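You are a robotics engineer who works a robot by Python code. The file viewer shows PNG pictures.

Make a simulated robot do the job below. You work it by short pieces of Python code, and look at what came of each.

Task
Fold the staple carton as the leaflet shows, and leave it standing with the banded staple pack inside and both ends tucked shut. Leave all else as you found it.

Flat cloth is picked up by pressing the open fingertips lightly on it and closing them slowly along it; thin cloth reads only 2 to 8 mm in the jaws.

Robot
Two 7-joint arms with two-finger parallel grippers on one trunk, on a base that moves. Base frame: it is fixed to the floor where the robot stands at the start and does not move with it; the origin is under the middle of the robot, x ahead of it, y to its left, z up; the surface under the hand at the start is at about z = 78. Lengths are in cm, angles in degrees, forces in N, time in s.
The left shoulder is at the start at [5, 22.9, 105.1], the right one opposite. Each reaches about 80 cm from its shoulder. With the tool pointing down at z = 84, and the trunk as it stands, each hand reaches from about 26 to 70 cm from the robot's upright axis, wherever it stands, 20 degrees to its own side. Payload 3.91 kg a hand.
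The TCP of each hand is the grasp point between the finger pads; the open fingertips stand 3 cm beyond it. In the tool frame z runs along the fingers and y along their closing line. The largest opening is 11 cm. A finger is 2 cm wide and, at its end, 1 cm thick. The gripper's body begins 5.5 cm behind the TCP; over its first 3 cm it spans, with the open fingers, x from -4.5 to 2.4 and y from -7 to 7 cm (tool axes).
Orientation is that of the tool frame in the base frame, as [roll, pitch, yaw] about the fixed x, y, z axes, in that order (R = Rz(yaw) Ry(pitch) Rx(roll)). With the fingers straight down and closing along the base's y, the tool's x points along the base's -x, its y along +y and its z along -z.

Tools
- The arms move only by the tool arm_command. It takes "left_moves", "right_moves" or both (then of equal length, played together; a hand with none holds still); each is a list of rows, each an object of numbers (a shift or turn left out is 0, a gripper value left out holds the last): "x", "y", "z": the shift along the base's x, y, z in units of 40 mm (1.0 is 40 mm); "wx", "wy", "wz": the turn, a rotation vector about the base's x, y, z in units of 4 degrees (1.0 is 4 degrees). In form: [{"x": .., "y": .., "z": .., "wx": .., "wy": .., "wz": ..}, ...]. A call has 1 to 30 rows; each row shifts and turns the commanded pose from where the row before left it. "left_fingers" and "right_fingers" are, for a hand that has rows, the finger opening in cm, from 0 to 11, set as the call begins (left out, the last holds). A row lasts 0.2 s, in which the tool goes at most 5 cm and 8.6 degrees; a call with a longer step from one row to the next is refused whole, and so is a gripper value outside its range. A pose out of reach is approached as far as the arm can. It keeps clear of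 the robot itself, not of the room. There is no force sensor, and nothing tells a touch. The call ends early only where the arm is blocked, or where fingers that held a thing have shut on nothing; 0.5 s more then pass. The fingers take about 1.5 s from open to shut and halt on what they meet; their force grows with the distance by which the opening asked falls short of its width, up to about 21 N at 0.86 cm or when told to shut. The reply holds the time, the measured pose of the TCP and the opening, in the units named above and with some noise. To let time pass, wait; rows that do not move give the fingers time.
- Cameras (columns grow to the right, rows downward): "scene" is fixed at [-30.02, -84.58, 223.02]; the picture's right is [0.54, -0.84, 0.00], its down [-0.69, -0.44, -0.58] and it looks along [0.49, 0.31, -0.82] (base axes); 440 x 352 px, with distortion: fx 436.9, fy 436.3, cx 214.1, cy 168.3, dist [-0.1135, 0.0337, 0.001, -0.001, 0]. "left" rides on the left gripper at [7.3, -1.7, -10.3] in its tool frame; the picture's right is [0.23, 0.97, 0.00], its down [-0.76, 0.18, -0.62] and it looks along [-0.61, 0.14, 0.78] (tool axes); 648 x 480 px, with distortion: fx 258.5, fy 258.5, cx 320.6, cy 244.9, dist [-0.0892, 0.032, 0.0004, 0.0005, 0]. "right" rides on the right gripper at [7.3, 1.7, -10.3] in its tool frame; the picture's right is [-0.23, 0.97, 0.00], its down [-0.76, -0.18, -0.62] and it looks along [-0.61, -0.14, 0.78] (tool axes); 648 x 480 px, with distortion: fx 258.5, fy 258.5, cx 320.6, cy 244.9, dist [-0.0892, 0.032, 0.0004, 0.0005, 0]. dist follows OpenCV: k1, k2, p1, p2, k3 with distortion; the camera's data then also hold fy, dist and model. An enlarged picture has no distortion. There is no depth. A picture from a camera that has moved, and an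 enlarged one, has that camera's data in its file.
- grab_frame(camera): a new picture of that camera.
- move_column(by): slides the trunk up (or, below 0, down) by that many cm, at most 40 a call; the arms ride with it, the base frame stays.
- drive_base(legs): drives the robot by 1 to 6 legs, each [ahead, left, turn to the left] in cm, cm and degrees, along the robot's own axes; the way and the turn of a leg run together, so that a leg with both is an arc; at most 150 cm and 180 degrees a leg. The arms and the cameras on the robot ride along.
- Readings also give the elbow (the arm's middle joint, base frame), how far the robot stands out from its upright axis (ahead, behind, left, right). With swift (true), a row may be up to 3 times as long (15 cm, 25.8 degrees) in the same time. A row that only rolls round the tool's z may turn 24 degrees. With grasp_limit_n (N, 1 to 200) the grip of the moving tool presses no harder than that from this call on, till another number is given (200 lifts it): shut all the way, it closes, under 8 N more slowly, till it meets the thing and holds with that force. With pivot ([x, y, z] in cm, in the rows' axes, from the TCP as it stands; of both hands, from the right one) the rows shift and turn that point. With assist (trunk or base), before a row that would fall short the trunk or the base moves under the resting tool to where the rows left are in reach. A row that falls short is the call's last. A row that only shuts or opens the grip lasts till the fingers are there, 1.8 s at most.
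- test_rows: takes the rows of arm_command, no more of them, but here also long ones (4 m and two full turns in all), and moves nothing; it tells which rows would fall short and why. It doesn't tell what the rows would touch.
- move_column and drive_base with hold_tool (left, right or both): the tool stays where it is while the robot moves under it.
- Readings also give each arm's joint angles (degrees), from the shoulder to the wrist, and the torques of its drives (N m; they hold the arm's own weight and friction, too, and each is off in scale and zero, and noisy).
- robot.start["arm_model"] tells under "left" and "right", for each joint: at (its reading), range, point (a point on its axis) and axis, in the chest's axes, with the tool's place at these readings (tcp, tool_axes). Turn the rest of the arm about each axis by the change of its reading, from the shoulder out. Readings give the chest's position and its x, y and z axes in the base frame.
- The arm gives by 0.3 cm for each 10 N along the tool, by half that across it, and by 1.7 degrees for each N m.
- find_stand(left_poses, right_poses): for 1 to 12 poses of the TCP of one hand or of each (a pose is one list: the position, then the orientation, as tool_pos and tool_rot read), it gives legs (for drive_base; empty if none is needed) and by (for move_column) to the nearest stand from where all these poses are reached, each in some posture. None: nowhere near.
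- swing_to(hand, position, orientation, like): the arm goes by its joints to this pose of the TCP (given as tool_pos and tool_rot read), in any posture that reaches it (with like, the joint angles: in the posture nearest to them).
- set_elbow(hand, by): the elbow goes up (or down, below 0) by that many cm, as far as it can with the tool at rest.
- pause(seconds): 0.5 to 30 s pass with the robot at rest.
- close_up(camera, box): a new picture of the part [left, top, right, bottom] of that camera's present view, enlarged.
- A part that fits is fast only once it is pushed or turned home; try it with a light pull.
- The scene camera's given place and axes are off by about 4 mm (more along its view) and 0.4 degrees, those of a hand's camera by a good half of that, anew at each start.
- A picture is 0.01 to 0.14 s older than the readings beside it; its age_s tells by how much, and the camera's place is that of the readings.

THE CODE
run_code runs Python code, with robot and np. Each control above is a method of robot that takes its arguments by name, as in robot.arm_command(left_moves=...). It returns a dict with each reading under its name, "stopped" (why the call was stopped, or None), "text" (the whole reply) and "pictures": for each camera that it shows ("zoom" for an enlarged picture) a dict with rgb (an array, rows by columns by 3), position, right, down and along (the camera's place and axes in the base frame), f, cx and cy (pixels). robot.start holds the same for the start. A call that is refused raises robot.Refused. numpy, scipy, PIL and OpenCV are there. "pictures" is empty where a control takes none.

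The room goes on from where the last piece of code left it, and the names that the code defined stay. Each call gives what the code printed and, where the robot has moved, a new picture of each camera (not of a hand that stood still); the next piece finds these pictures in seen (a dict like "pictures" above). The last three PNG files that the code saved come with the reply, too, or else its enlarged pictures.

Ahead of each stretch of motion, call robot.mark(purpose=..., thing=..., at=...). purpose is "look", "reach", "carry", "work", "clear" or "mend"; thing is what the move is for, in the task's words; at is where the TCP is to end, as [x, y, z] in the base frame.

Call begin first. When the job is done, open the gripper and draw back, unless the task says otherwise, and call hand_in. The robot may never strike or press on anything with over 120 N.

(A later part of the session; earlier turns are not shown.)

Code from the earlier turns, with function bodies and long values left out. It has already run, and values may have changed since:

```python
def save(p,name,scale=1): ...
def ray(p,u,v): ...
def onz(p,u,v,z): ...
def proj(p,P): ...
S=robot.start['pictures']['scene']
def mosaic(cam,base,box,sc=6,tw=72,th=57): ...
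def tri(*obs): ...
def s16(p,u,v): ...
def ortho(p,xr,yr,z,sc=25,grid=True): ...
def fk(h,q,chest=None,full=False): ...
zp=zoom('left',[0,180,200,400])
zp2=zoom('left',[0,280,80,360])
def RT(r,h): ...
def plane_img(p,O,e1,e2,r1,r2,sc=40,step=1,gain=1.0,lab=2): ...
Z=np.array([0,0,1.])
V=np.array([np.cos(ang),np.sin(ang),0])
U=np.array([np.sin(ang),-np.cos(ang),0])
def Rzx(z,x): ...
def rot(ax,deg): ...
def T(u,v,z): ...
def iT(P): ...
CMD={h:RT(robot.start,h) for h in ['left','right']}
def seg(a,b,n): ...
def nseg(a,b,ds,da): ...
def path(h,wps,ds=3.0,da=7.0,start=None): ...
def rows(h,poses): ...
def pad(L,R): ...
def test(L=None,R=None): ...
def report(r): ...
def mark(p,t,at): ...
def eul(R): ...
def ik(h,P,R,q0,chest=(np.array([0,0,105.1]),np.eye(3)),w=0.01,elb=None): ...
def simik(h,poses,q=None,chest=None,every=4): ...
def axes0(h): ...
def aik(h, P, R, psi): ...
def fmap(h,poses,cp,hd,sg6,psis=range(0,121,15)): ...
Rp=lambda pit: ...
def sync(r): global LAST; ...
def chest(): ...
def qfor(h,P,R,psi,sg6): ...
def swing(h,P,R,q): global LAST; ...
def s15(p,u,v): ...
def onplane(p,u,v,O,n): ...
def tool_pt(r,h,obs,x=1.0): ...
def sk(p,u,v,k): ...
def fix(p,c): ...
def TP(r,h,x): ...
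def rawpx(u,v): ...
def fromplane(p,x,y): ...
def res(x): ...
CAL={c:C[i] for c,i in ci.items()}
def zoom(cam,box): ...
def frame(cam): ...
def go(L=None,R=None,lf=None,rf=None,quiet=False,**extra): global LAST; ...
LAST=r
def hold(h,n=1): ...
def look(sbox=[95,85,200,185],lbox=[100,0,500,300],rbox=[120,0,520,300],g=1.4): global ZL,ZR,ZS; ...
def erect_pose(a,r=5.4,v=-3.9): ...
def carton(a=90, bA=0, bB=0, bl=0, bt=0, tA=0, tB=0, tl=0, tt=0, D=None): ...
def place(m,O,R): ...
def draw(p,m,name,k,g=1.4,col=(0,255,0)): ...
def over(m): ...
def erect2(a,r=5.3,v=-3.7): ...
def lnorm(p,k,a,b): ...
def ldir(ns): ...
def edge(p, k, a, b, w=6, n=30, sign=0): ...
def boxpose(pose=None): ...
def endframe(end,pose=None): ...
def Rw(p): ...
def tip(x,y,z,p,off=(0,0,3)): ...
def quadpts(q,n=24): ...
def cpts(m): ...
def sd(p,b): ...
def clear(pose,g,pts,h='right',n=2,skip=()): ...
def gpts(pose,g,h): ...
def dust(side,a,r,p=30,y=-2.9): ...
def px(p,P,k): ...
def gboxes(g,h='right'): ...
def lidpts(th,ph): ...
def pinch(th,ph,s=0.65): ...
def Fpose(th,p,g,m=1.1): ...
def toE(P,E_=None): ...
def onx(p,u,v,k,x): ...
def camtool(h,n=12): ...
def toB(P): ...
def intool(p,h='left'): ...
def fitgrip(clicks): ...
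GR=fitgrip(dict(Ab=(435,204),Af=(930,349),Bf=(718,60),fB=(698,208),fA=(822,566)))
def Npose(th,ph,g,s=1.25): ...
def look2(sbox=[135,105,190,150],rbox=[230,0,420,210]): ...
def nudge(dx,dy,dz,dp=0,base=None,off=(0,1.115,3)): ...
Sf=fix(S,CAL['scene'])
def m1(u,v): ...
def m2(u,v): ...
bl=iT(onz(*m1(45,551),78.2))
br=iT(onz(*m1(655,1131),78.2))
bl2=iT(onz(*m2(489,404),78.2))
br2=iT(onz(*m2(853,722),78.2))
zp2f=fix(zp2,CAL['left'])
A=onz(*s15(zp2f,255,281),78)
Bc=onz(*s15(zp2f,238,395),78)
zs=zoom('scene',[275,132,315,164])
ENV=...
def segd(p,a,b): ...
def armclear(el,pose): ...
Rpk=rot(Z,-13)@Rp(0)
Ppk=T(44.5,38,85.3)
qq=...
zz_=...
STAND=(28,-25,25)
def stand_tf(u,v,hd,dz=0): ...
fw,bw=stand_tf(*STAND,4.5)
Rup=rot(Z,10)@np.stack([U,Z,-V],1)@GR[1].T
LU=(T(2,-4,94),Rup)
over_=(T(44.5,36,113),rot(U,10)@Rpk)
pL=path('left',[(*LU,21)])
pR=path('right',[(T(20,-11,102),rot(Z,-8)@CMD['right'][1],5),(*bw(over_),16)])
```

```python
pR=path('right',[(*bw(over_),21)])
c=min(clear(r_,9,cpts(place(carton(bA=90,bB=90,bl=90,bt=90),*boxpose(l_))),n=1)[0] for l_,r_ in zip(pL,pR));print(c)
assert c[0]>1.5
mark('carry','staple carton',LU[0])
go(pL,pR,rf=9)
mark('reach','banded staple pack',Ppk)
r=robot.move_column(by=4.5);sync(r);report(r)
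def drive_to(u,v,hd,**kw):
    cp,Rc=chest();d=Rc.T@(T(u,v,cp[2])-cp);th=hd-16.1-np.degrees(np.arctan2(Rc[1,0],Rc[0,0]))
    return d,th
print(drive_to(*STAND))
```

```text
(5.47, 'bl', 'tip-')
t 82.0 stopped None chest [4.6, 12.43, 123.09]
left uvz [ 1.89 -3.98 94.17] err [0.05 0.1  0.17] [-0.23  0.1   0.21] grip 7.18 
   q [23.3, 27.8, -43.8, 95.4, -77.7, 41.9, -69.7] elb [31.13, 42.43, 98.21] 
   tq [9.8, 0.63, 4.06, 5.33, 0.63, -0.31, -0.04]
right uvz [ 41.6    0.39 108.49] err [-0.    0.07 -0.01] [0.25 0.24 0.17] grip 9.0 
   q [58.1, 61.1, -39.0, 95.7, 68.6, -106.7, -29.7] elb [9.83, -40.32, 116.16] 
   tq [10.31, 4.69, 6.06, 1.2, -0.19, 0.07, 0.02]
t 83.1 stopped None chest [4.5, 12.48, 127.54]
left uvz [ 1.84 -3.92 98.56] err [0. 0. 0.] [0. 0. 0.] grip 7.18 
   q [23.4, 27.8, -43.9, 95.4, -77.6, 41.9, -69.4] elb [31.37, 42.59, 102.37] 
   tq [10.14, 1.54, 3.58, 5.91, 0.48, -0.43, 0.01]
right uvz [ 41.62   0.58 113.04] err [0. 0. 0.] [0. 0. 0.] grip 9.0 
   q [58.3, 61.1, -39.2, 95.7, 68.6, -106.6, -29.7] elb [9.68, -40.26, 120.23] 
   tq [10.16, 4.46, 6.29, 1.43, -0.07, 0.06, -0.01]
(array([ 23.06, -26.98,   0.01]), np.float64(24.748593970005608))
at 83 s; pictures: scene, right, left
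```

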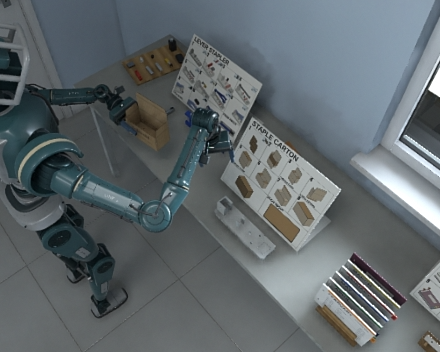

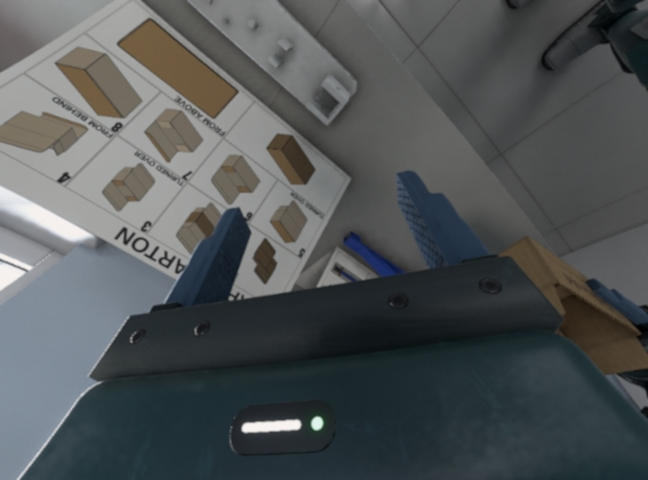

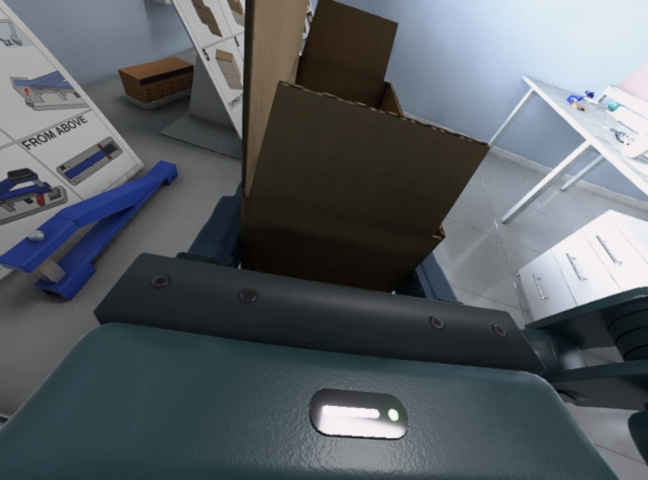

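```python
zk=zoom('left',[100,40,215,125]);draw(zk,{},'a.png',1.6,g=1.7)
def drive_to(u,v,hd,**kw):
    cp,Rc=chest();d=Rc.T@(T(u,v,cp[2])-cp);th=hd-16.1-np.degrees(np.arctan2(Rc[1,0],Rc[0,0]))
    d=rot(Z,-th/2)@d/np.sinc(th/360)
    r=robot.drive_base(legs=[[float(d[0]),float(d[1]),float(th)]],**kw);sync(r);report(r);print(iT(chest()[0]),r['robot x, y, heading'])
    return r
mark('reach','banded staple pack',Ppk)
r=drive_to(*STAND)
zk2=zoom('right',[120,60,520,360]);draw(zk2,{},'b.png',1.6,g=1.5)
draw(zoom('scene',[130,60,350,260]),{},'c.png',2.5)
```

```text
t 90.2 stopped stopped in leg 1: the robot was blocked (the scanner: something stands in the base's way); the commanded pose is now the measured one chest [16.48, -16.08, 127.61]
left uvz [ 9.62 12.63 98.63] err [0. 0. 0.] [0. 0. 0.] grip 7.18 
   q [23.4, 27.9, -43.9, 95.5, -77.7, 41.9, -69.4] elb [30.31, 21.87, 102.43] 
   tq [9.67, 1.08, 3.91, 5.52, 0.55, -0.38, -0.03]
right uvz [ 45.1   31.36 113.03] err [0. 0. 0.] [0. 0. 0.] grip 9.0 
   q [58.4, 61.1, -39.2, 95.6, 68.6, -106.6, -29.7] elb [40.79, -63.36, 120.51] 
   tq [9.65, 4.74, 6.45, 1.53, -0.07, 0.14, 0.03]
[ 25.24 -28.75 127.61] [16.54, -16.05, 5.5]
at 90 s; pictures: scene, right, left, a.png, b.png, c.png
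```

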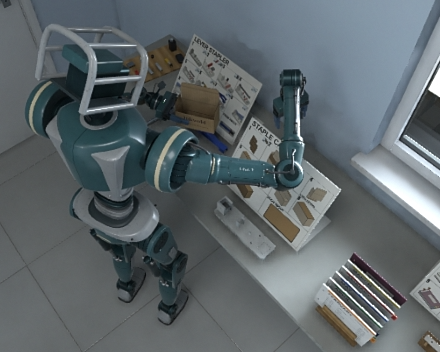

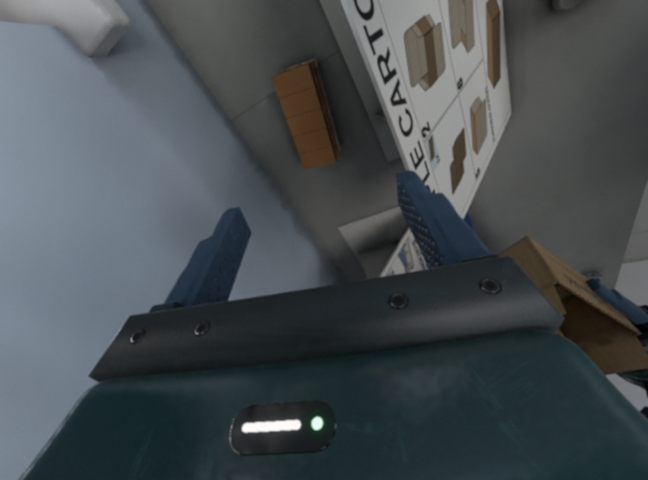

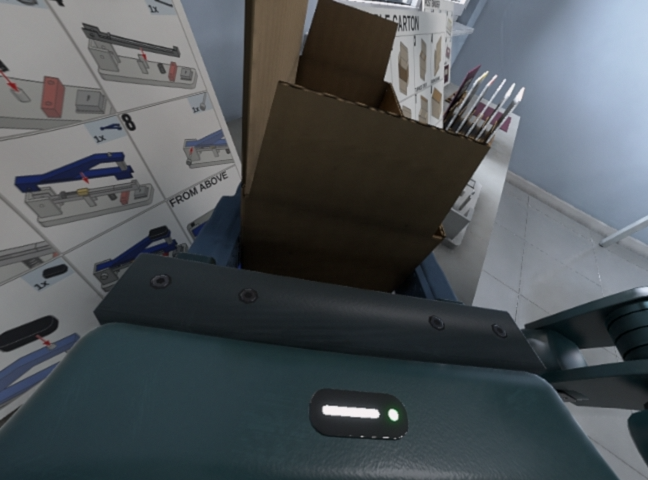

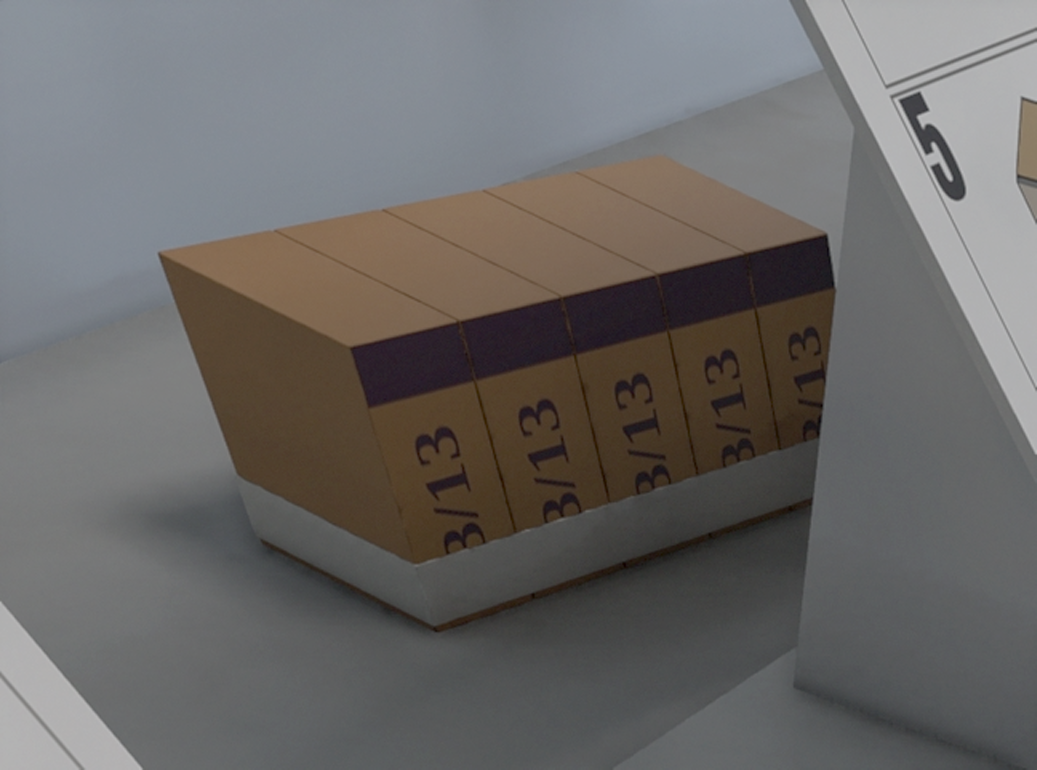

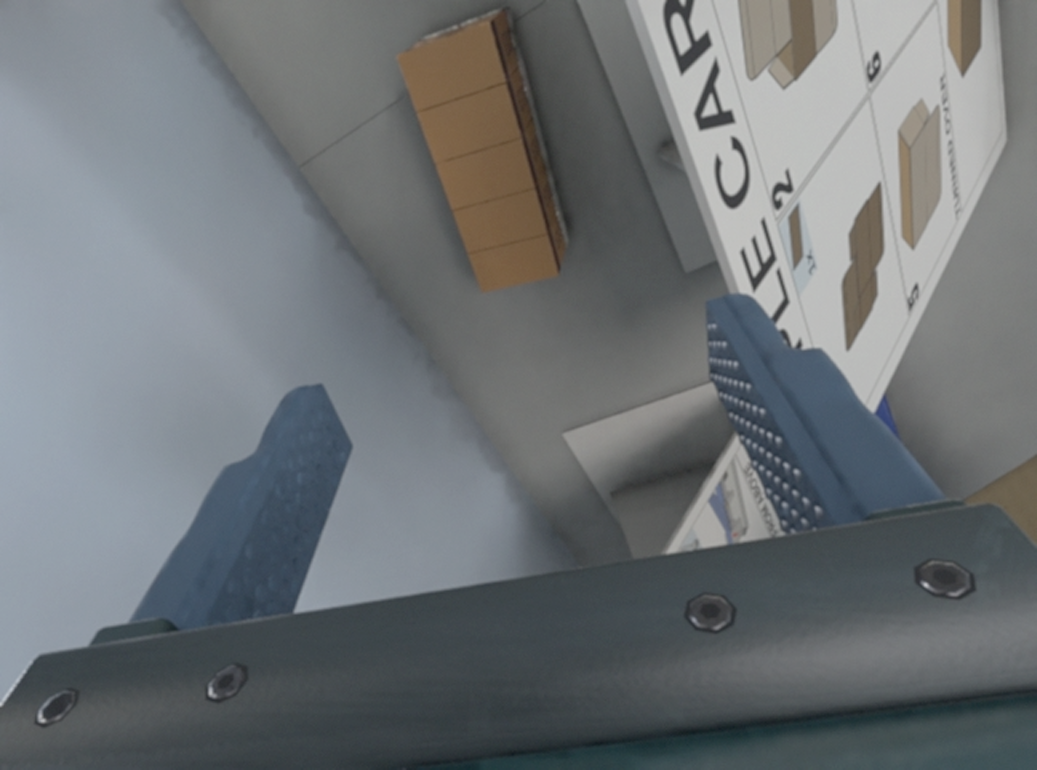

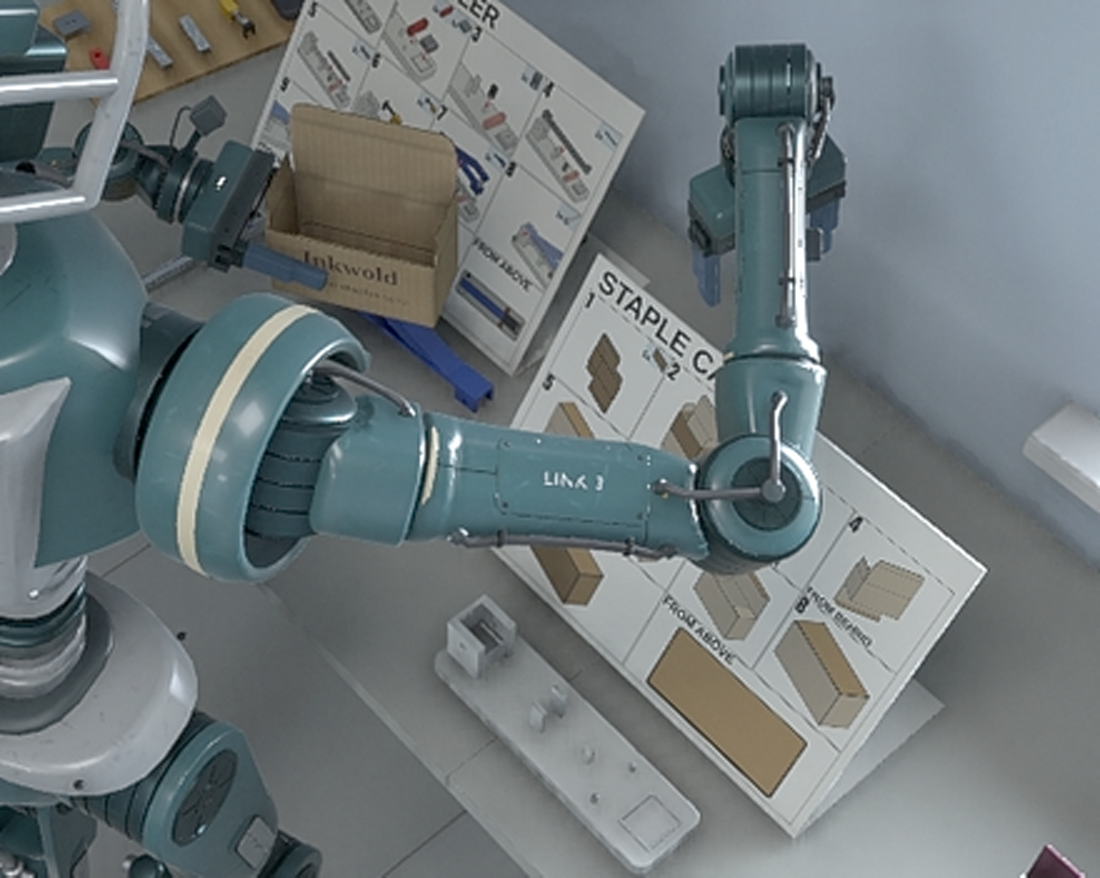

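```python
cs=[tri(s16(zk,*a),s16(zk2,*b)) for a,b in [((159,253),(481,291)),((352,347),(558,274)),((826,233),(489,17)),((665,155),(397,58))]]
for c in cs: print(iT(c[0]),c[1])
cs=np.array([c[0] for c in cs]);print([np.linalg.norm(cs[i]-cs[(i+1)%4]).round(2) for i in range(4)])
b=tri(s16(zk,437,631),s16(zk2,567,248));print('bottom',iT(b[0]),b[1])
b0=onz(*s16(zk,437,631),77.95);o,d=ray(*s16(zk,352,347));tt=((b0-o)[:2]@d[:2])/(d[:2]@d[:2]);print('height',(o+tt*d-b0),iT(b0))
ax=(cs[2]+cs[3]-cs[0]-cs[1]);yaw=np.degrees(np.arctan2(ax@V,ax@U));print(iT(cs.mean(0)),yaw)
def armclear(el,pose):
    w=pose[0]-19*pose[1][:,2];m=el+(w-el)*0.35
    return min((round(min(segd(p,el,w)-3.2,segd(p,el,m)-4.5,np.linalg.norm(p-w,axis=1).min()-5.2),1),k) for k,p in ENV.items())
Rpk=rot(Z,yaw)@Rp(0);Ppk=cs.mean(0)+0.9*Z
for dh in [0,10,20]:
  cp,Rc=chest();Rc=rot(Z,dh)@Rc
  for dz in [0,5,10]:
    pose=(Ppk+dz*Z,Rpk);o=[]
    for psi in [30,60,90,110,130]:
        so=[x for x in aik('right',Rc.T@(pose[0]-cp),Rc.T@pose[1],psi) if x[1][5]<0]
        b=max(so,key=lambda x:x[0]);o.append((psi,int(b[0]),int((cp+Rc@b[2])[2]),float(armclear(cp+Rc@b[2],pose)[0])))
    print(dh,dz,o,b[1][3].round())
test(R=path('right',[(Ppk+24*Z,Rpk),(Ppk,Rpk)]))
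```

```text
[38.99 42.95 84.19] [0.1, 0.1]
[37.82 37.69 84.21] [0.11, 0.11]
[51.44 34.69 84.22] [0.02, 0.02]
[52.4  39.84 84.36] [0.19, 0.19]
[np.float64(5.39), np.float64(13.94), np.float64(5.24), np.float64(13.76)]
bottom [37.4  37.72 78.4 ] [0.42, 0.42]
height [-0.03 -0.01  6.12] [38.04 37.79 77.95]
[45.16 38.79 84.24] -12.713512403920651
0 0 [(30, 33, 110, -0.6), (60, 34, 113, 0.6), (90, 34, 116, 2.0), (110, 32, 119, 2.8), (130, 10, 120, 3.5)] 36.0
0 5 [(30, 24, 110, 2.5), (60, 34, 114, 4.1), (90, 45, 119, 6.0), (110, 28, 123, 6.9), (130, 5, 125, 7.5)] 47.0
0 10 [(30, 17, 111, 5.9), (60, 28, 116, 8.0), (90, 41, 122, 8.0), (110, 24, 126, 8.0), (130, 0, 129, 8.0)] 55.0
10 0 [(30, 29, 108, -1.5), (60, 40, 112, 0.5), (90, 50, 118, 2.7), (110, 28, 121, 4.0), (130, 1, 124, 4.9)] 53.0
10 5 [(30, 21, 109, 1.9), (60, 34, 114, 4.2), (90, 49, 121, 6.6), (110, 19, 125, 7.5), (130, -6, 128, 7.5)] 61.0
10 10 [(30, 15, 110, 5.3), (60, 29, 116, 8.0), (90, 45, 124, 8.0), (110, 10, 129, 8.0), (130, -3, 132, 8.0)] 67.0
20 0 [(30, 28, 107, -1.7), (60, 41, 113, 0.8), (90, 56, 119, 3.4), (110, 24, 123, 4.8), (130, -8, 126, 5.7)] 62.0
20 5 [(30, 21, 108, 1.7), (60, 35, 115, 4.5), (90, 53, 123, 7.1), (110, 3, 127, 7.5), (130, -2, 130, 7.5)] 70.0
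20 10 [(30, 14, 110, 5.2), (60, 30, 117, 8.0), (90, 40, 126, 8.0), (110, 11, 131, 8.0), (130, 14, 134, 8.0)] 75.0
every row is in reach
at 90 s; pictures: scene
```

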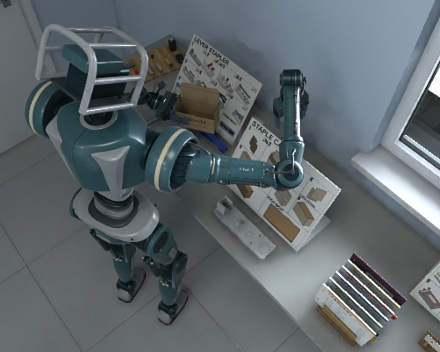

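```python
Ppk=cs.mean(0)*[1,1,0]+86.0*Z
pR=path('right',[(T(45.2,37.5,108.5),Rpk,3),(Ppk+5*Z,Rpk,6)])
print([clear(p,9,ENV,n=1)[0] for p in pR])
go(R=pR,rf=8)
print(armclear(np.array(LAST['right_elbow']),RT(LAST,'right')))
zk3=zoom('right',[120,0,520,300]);draw(zk3,{'p':cs},'b.png',1.6,g=1.5)
draw(zoom('scene',[240,100,340,180]),{},'c.png',2.5)
```

```text
[(4.05, 'leaf1', 'tip+'), (3.94, 'leaf1', 'tip+'), (4.95, 'leaf1', 'tip+'), (4.78, 'leaf1', 'fin+'), (4.72, 'leaf1', 'fin+'), (4.6, 'leaf1', 'body'), (4.67, 'leaf1', 'body'), (4.88, 'leaf1', 'body'), (5.53, 'leaf1', 'cam')]
t 92.5 stopped None chest [16.49, -16.07, 127.61]
left uvz [ 9.62 12.63 98.64] err [0.   0.   0.01] [-0.01  0.02 -0.3 ] grip 7.18 
   q [23.4, 27.9, -43.9, 95.5, -77.7, 41.9, -69.4] elb [30.31, 21.87, 102.43] 
   tq [9.63, 0.74, 3.98, 5.44, 0.67, -0.31, -0.09]
right uvz [45.26 38.89 91.05] err [ 0.06 -0.12  0.05] [ 0.01  0.22 -0.09] grip 7.98 
   q [53.7, 40.1, -47.3, 48.5, 58.9, -84.4, -55.7] elb [46.05, -55.19, 114.11] 
   tq [12.5, 5.04, 4.71, 3.28, 0.01, 0.11, 0.07]
(np.float64(4.5), 'leaf1')
at 92 s; pictures: scene, right, b.png, c.png
```

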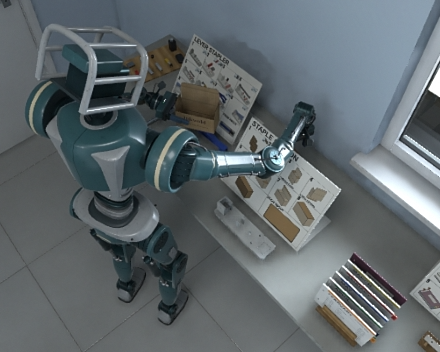

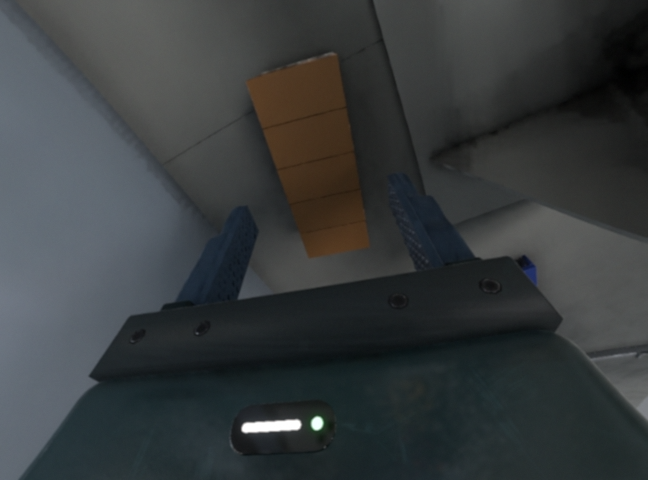

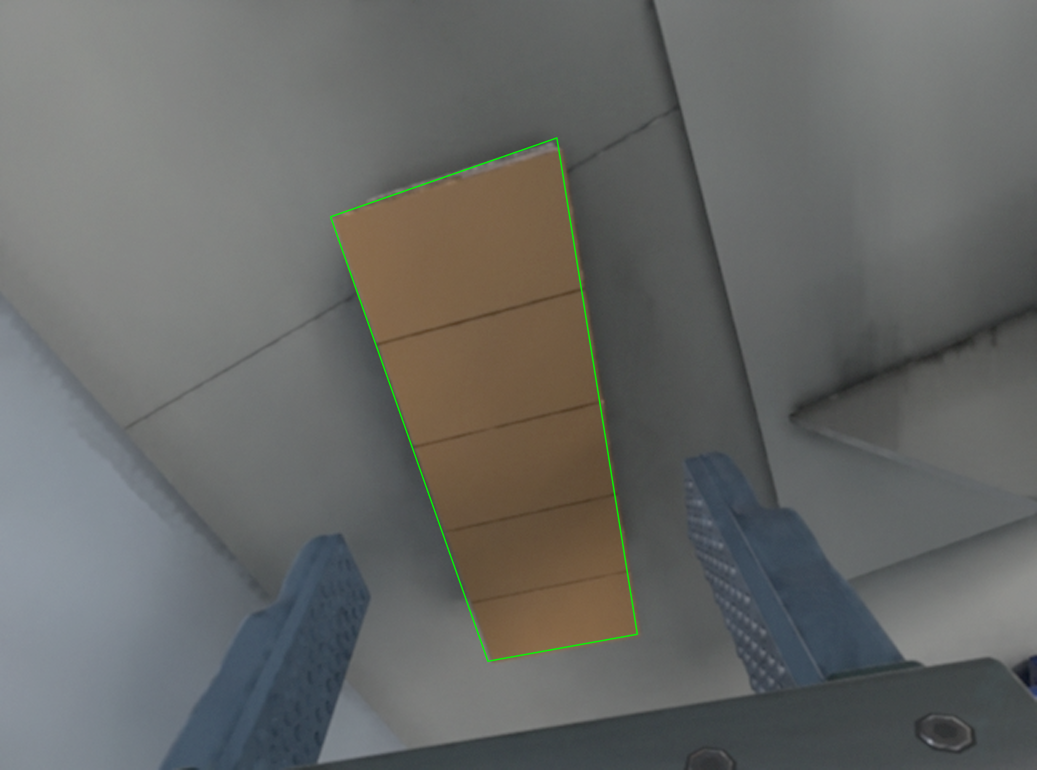

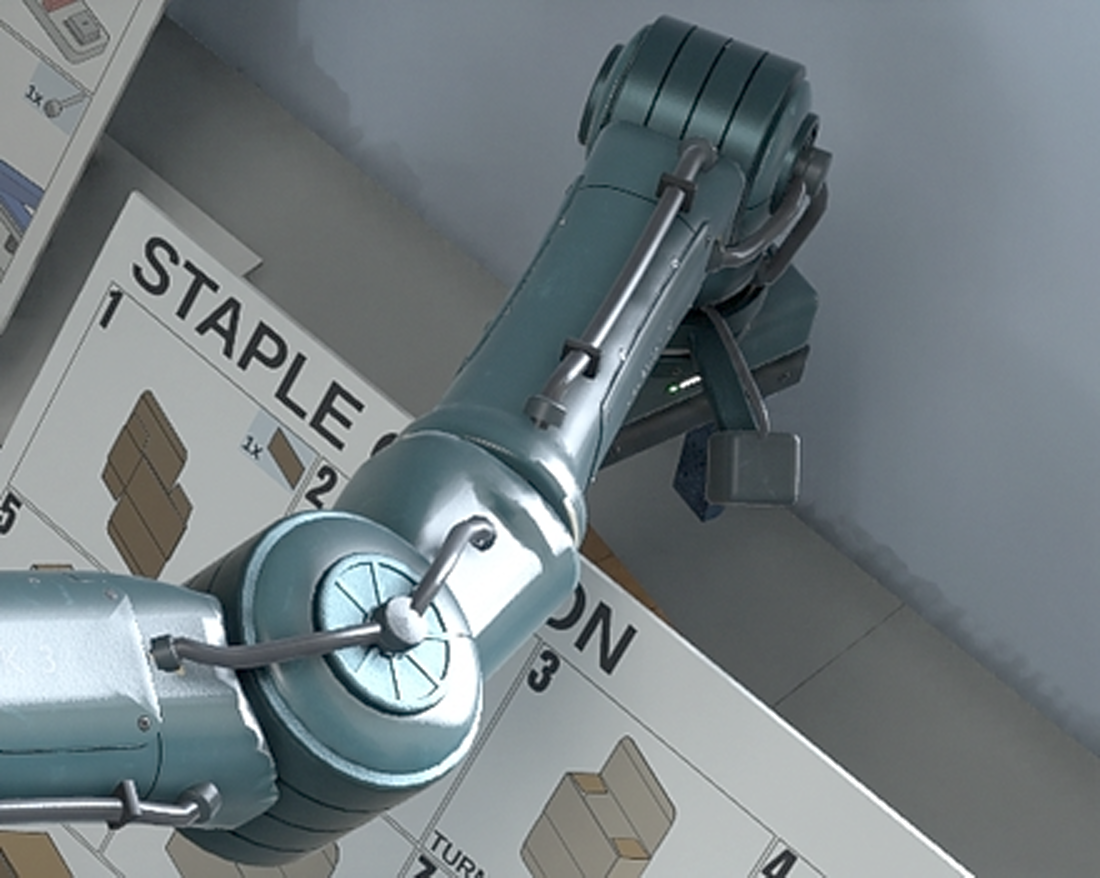

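```python
cs2=np.array([onz(*s16(zk3,*uv),84.2) for uv in [(491,660),(637,634),(558,149),(331,219)]]);print(iT(cs2.mean(0)),[np.linalg.norm(cs2[i]-cs2[(i+1)%4]).round(2) for i in range(4)])
Ppk=cs2.mean(0)*[1,1,0]+85.85*Z
r=robot.set_elbow(hand='right',by=7);LAST=r;report(r)
go(R=path('right',[(Ppk,Rpk,4)]))
print(armclear(np.array(LAST['right_elbow']),RT(LAST,'right')))
go(R=hold('right'),rf=0,grasp_limit_n=200)
zk3=zoom('right',[120,0,520,300]);draw(zk3,{'p':cs2},'b.png',1.6,g=1.5)
Pg_,Rg_=RT(LAST,'right');PK=(cs2-Pg_)@Rg_;print(PK)
```

```text
[45.09 38.79 84.2 ] [np.float64(5.25), np.float64(13.76), np.float64(5.27), np.float64(13.69)]
t 94.0 stopped None chest [16.48, -16.08, 127.59]
left uvz [ 9.62 12.63 98.64] err [0.   0.   0.01] [ 0.01 -0.02 -0.  ] grip 7.18 
   q [23.4, 27.9, -43.9, 95.5, -77.7, 41.9, -69.3] elb [30.31, 21.87, 102.43] 
   tq [9.72, 0.69, 4.28, 5.55, 0.58, -0.35, -0.07]
right uvz [45.26 38.86 91.09] err [ 0.04 -0.11  0.09] [-0.04  0.14 -0.19] grip 7.98 
   q [74.4, 44.9, -98.0, 48.6, 94.3, -68.5, -51.7] elb [48.09, -56.42, 121.3] 
   tq [12.3, 1.92, 4.91, -0.5, 0.1, -0.06, -0.03]
t 95.2 stopped None chest [16.07, -15.84, 127.65]
left uvz [ 9.7  12.38 98.93] err [-0.26  0.    0.3 ] [-0.14 -0.22  0.08] grip 7.18 
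   q [23.4, 27.9, -43.9, 95.4, -77.6, 41.9, -69.5] elb [30.07, 21.32, 102.37] 
   tq [9.36, 0.29, 4.29, 5.46, 0.61, -0.4, -0.09]
right uvz [45.12 38.94 87.01] err [ 0.14 -0.07  1.16] [-0.68 -1.22 -0.49] grip 7.86 
   q [68.8, 40.5, -96.1, 40.5, 94.0, -63.9, -54.9] elb [48.54, -54.78, 118.39] 
   tq [3.67, -0.81, 0.94, 1.06, 0.63, 0.6, -0.1]
(np.float64(3.5), 'leaf1')
t 96.7 stopped None chest [16.24, -15.89, 127.43]
left uvz [ 9.68 12.45 98.87] err [-0.19  0.    0.24] [-0.07 -0.13 -0.11] grip 7.18 
   q [23.4, 27.9, -43.9, 95.5, -77.7, 41.9, -69.4] elb [30.07, 21.32, 102.37] 
   tq [9.84, 1.14, 4.11, 5.88, 0.63, -0.35, -0.02]
right uvz [44.84 38.91 87.23] err [0.19 0.21 1.38] [ 0.09 -0.05 -0.19] grip 0.0 
   q [68.9, 39.6, -95.6, 38.9, 94.9, -65.5, -56.3] elb [48.85, -54.25, 118.35] 
   tq [2.59, 2.24, 0.14, -0.54, -0.29, 0.83, 0.03]
[[-6.58 -2.49  3.04]
 [-6.58  2.76  3.04]
 [ 7.18  2.63  3.02]
 [ 7.11 -2.64  3.02]]
at 97 s; pictures: scene, right, b.png
```

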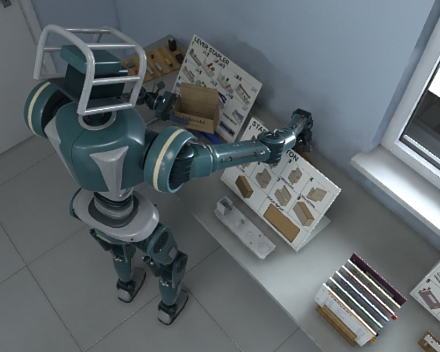

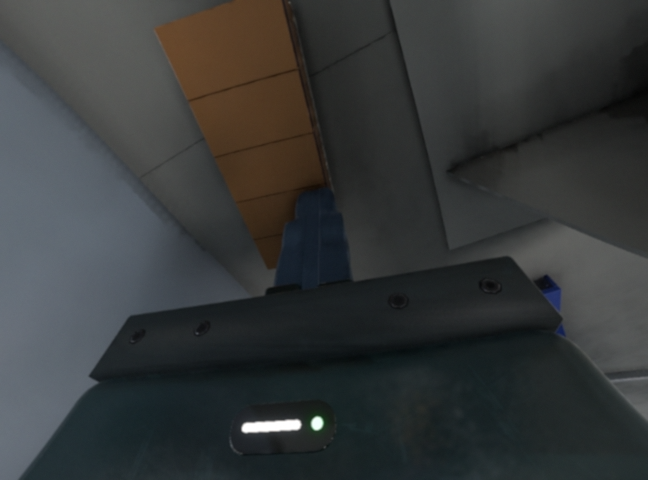

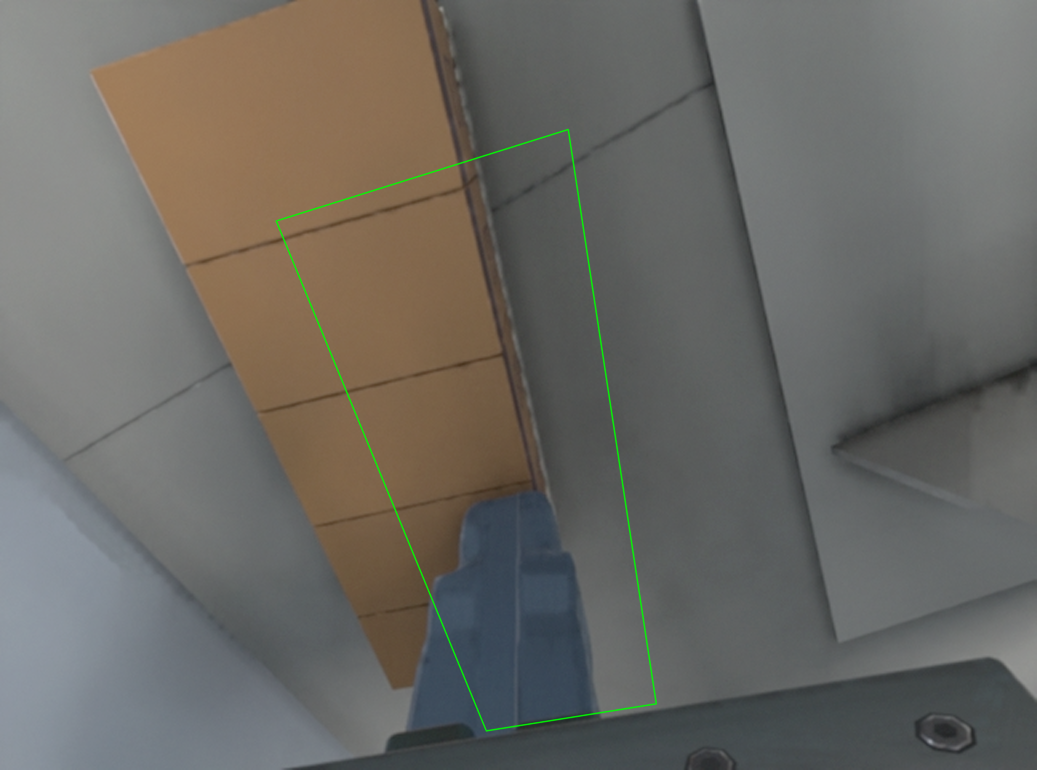

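```python
Pn,Rn=RT(LAST,'right')
q=np.array([onz(*s16(zk3,*uv),84.2) for uv in [(91,72),(394,688),(187,264),(463,186),(316,526),(527,482)]])
print(np.array([iT(a) for a in q]))
axp=(q[0]-q[1])/np.linalg.norm(q[0]-q[1]);cen=(q[0]+q[1])/2+2.63*np.cross(axp,Z);print(iT(cen),np.degrees(np.arctan2(axp@V,axp@U)),np.linalg.norm(q[0]-q[1]))
mark('mend','banded staple pack',cen+5*Z)
go(R=path('right',[(Ppk+3.4*Z,Rpk,3)]),quiet=True)
Rpk=Rzx(-Z,axp)
go(R=path('right',[(cen+5.2*Z,Rpk,6)]),rf=10)
zk3=zoom('right',[120,0,520,300]);draw(zk3,{'p':q[:2]},'b.png',1.6,g=1.5)
print(armclear(np.array(LAST['right_elbow']),RT(LAST,'right')))
test(R=path('right',[(cen+1.6*Z,Rpk,3)]))
```

```text
[[55.18 41.22 84.2 ]
 [41.76 44.36 84.2 ]
 [52.54 41.81 84.2 ]
 [51.33 36.67 84.2 ]
 [47.09 43.07 84.2 ]
 [45.9  38.06 84.2 ]]
[47.87 40.23 84.2 ] -13.180116449233964 13.786833249343314
t 99.5 stopped None chest [16.45, -16.08, 127.58]
left uvz [ 9.61 12.56 98.64] err [-0.07  0.03  0.01] [-0.1  -0.03 -0.1 ] grip 7.18 
   q [23.4, 27.9, -43.9, 95.5, -77.7, 41.9, -69.3] elb [30.21, 21.79, 102.25] 
   tq [9.91, 0.82, 3.99, 5.87, 0.61, -0.38, -0.08]
right uvz [47.78 40.34 89.5 ] err [0.13 0.06 0.1 ] [0.15 0.26 0.08] grip 9.96 
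   q [71.6, 41.3, -96.7, 36.1, 97.5, -68.1, -61.0] elb [48.68, -55.05, 119.56] 
   tq [12.8, 2.4, 3.82, -0.19, -0.01, 0.06, 0.07]
(np.float64(5.9), 'leaf1')
every row is in reach
at 99 s; pictures: scene, right, b.png
```

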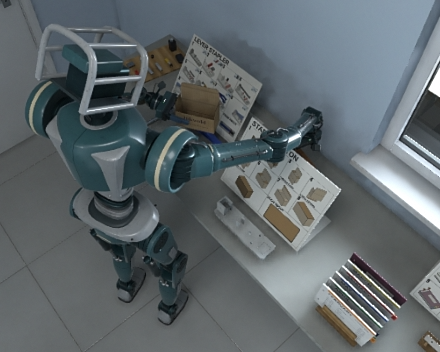

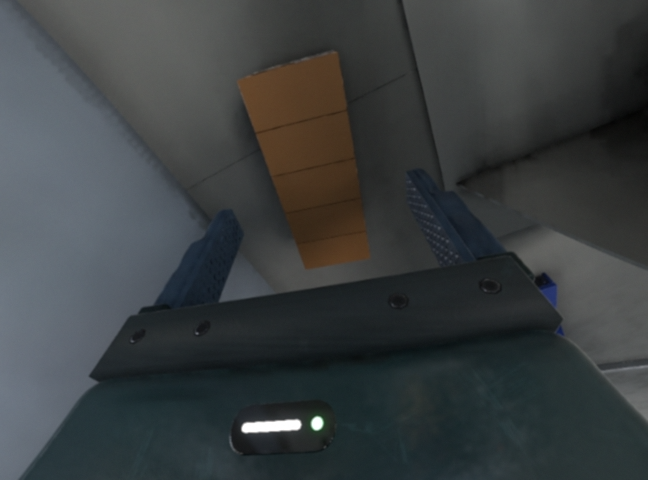

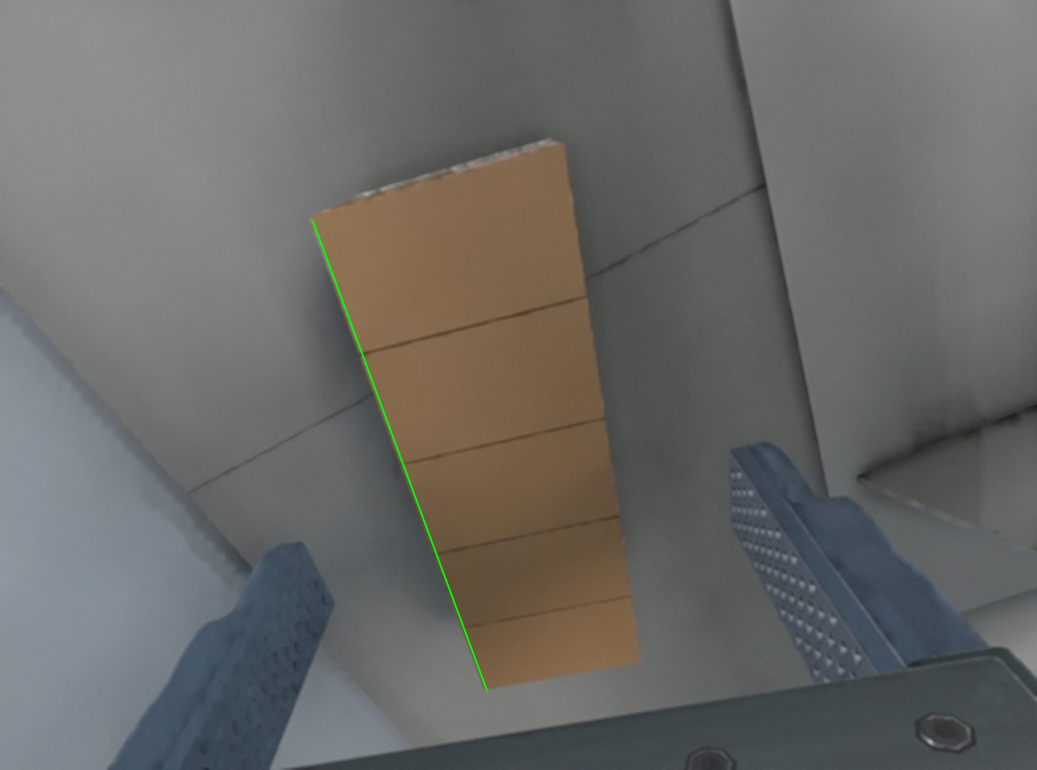

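```python
Ppk=cen+1.55*Z
mark('reach','banded staple pack',Ppk)
go(R=path('right',[(Ppk,Rpk,3)]))
zk3=zoom('right',[120,0,520,300]);draw(zk3,{'p':q[:2]},'b.png',1.6,g=1.5)
print(armclear(np.array(LAST['right_elbow']),RT(LAST,'right')))
```

```text
t 100.7 stopped None chest [16.44, -16.08, 127.58]
left uvz [ 9.61 12.56 98.64] err [-0.07  0.03  0.01] [-0.  -0.  -0.1] grip 7.18 
   q [23.4, 27.9, -43.9, 95.5, -77.7, 41.9, -69.4] elb [30.21, 21.79, 102.25] 
   tq [9.34, 0.76, 4.07, 5.75, 0.57, -0.35, -0.04]
right uvz [47.73 40.22 85.68] err [ 0.03  0.14 -0.07] [0.15 0.26 0.08] grip 9.96 
   q [66.7, 35.0, -94.3, 24.3, 98.8, -65.7, -67.1] elb [49.28, -52.09, 117.18] 
   tq [13.46, 3.2, 2.52, -0.64, -0.06, 0.13, 0.05]
(np.float64(2.8), 'leaf1')
at 101 s; pictures: scene, right, b.png
```

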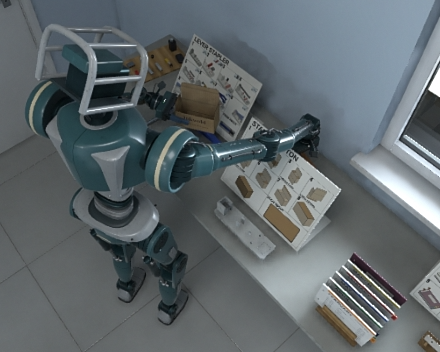

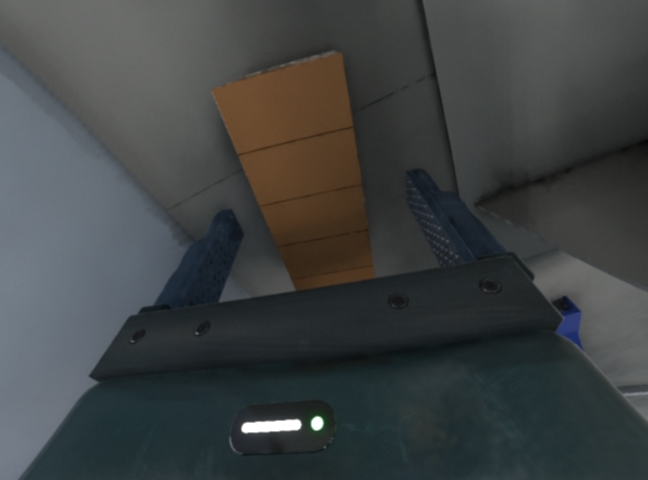

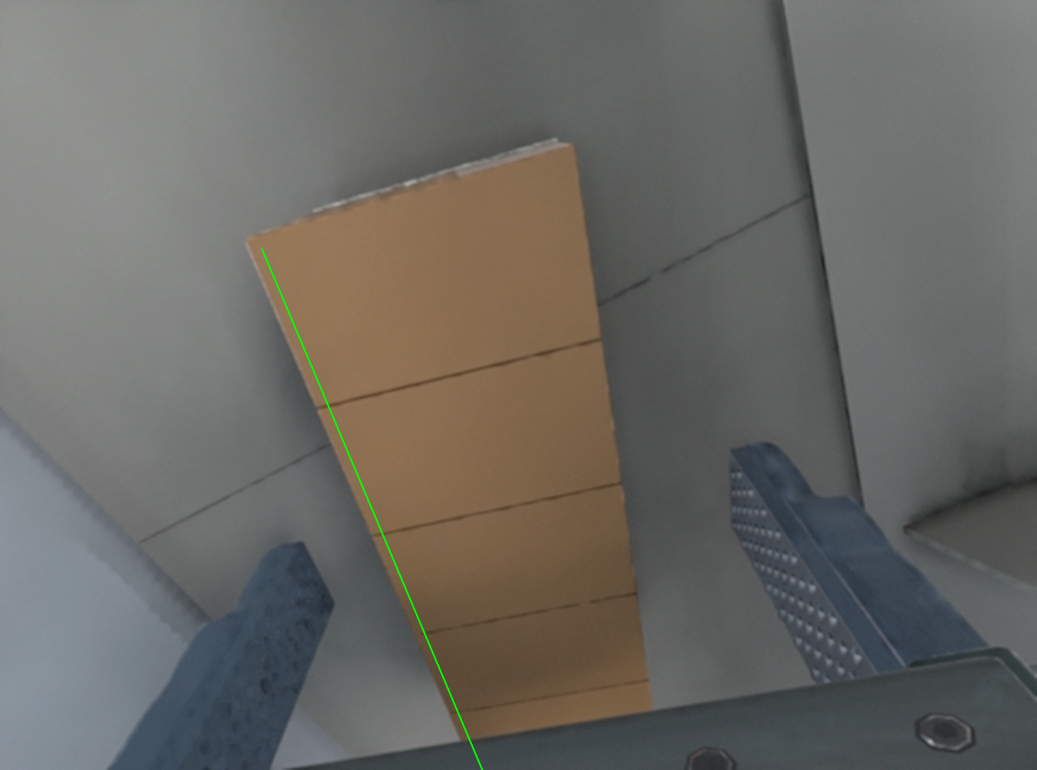

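```python
go(R=hold('right'),rf=0)
assert 4.8<LAST['right_grip_width']<5.6
mark('carry','banded staple pack',T(46,38,114.5))
go(R=path('right',[(Ppk+4*Z,Rpk,3)]))
zk4=zoom('right',[120,0,520,300]);draw(zk4,{},'b.png',1.6,g=1.5)
```

```text
t 102.0 stopped None chest [16.45, -16.09, 127.58]
left uvz [ 9.62 12.57 98.63] err [-0.06  0.02  0.  ] [-0.1  -0.03  0.1 ] grip 7.18 
   q [23.4, 27.9, -43.9, 95.5, -77.7, 41.9, -69.4] elb [30.21, 21.79, 102.25] 
   tq [9.67, 0.99, 3.97, 5.32, 0.61, -0.36, -0.04]
right uvz [47.73 40.24 85.71] err [ 0.04  0.13 -0.04] [ 0.1   0.17 -0.02] grip 5.42 
   q [66.8, 35.5, -94.4, 25.3, 98.3, -65.5, -66.3] elb [49.24, -52.27, 116.99] 
   tq [13.08, 3.24, 2.78, -0.63, -0.07, -0.04, 0.11]
t 103.0 stopped None chest [16.48, -16.12, 127.58]
left uvz [ 9.64 12.59 98.63] err [-0.05  0.    0.  ] [-0.1  -0.01  0.  ] grip 7.18 
   q [23.4, 27.9, -43.9, 95.5, -77.7, 41.9, -69.3] elb [30.21, 21.79, 102.25] 
   tq [9.68, 1.23, 3.94, 5.87, 0.53, -0.45, 0.03]
right uvz [47.85 40.2  89.84] err [-0.03  0.03  0.09] [0.15 0.26 0.08] grip 5.42 
   q [71.3, 42.2, -94.7, 37.7, 95.2, -68.7, -59.9] elb [48.58, -55.29, 119.69] 
   tq [15.94, 2.7, 5.18, -0.94, 0.07, -0.01, -0.01]
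at 103 s; pictures: scene, right, b.png
```

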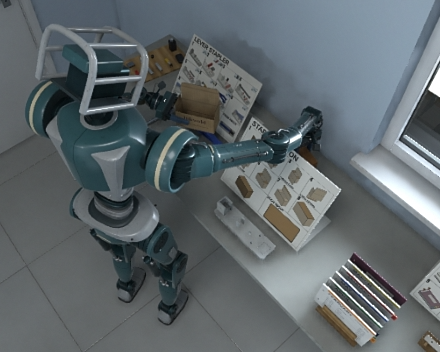

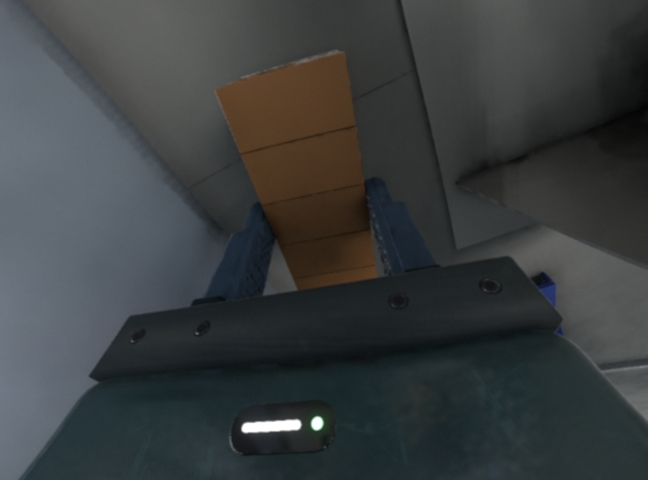

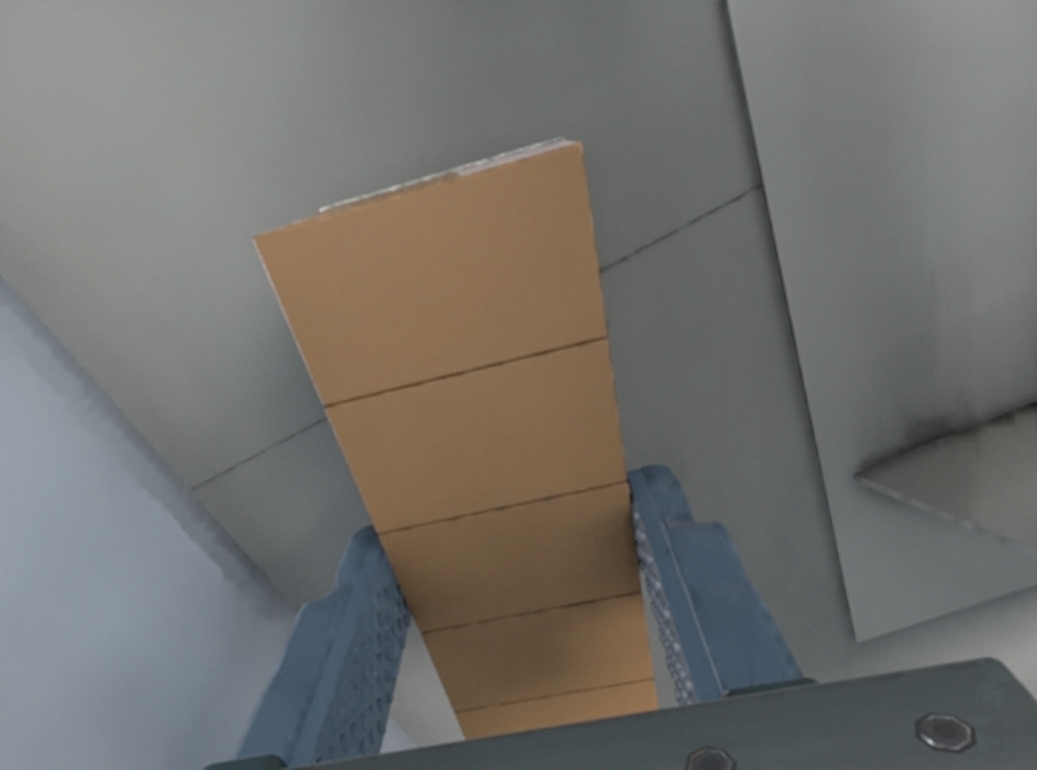

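```python
go(R=path('right',[(T(47,39,104),Rpk,6),(T(46,37.5,113.5),Rpk,4),(T(45.7,37,115),Rpk,1)]))
assert 4.8<LAST['right_grip_width']<5.6
z=zoom('right',[120,0,520,300])
e=edge(z,1.6,(340,402),(595,341),w=14);print(e)
r=drive_to(7,-45,0)
zk4=zoom('right',[120,0,520,300]);draw(zk4,{},'b.png',1.6,g=1.5)
```

```text
t 105.6 stopped None chest [16.64, -16.06, 127.59]
left uvz [ 9.59 12.74 98.67] err [0.11 0.   0.04] [-0.1  -0.03  0.1 ] grip 7.18 
   q [23.4, 27.9, -43.9, 95.4, -77.6, 41.9, -69.5] elb [30.22, 21.55, 102.3] 
   tq [9.16, 0.49, 4.23, 5.67, 0.66, -0.38, -0.12]
right uvz [ 45.74  36.97 115.15] err [-0.05 -0.03  0.15] [ 0.1   0.17 -0.02] grip 5.42 
   q [100.6, 55.8, -94.9, 67.6, 94.0, -96.0, -43.4] elb [44.75, -60.84, 131.02] 
   tq [14.13, -1.46, 7.86, 0.05, -0.07, 0.02, 0.02]
(array([340.46, 403.94]), array([595.13, 341.54]))
t 108.2 stopped None chest [5.79, 5.84, 127.71]
left uvz [ 8.06 -0.98 98.65] err [0. 0. 0.] [0. 0. 0.] grip 7.18 
   q [23.3, 27.8, -43.9, 95.4, -77.6, 41.9, -69.6] elb [32.61, 36.06, 102.63] 
   tq [9.76, 0.48, 3.91, 5.65, 0.6, -0.36, -0.05]
right uvz [ 50.61   8.05 114.99] err [0. 0. 0.] [0. 0. 0.] grip 5.42 
   q [100.4, 55.9, -94.8, 67.6, 94.0, -95.9, -43.4] elb [15.47, -46.12, 130.64] 
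   tq [14.21, -2.42, 7.73, -0.5, 0.04, -0.05, -0.02]
[  7.15 -45.1  127.71] [5.89, 5.9, -16.2]
at 108 s; pictures: scene, right, left, b.png
```

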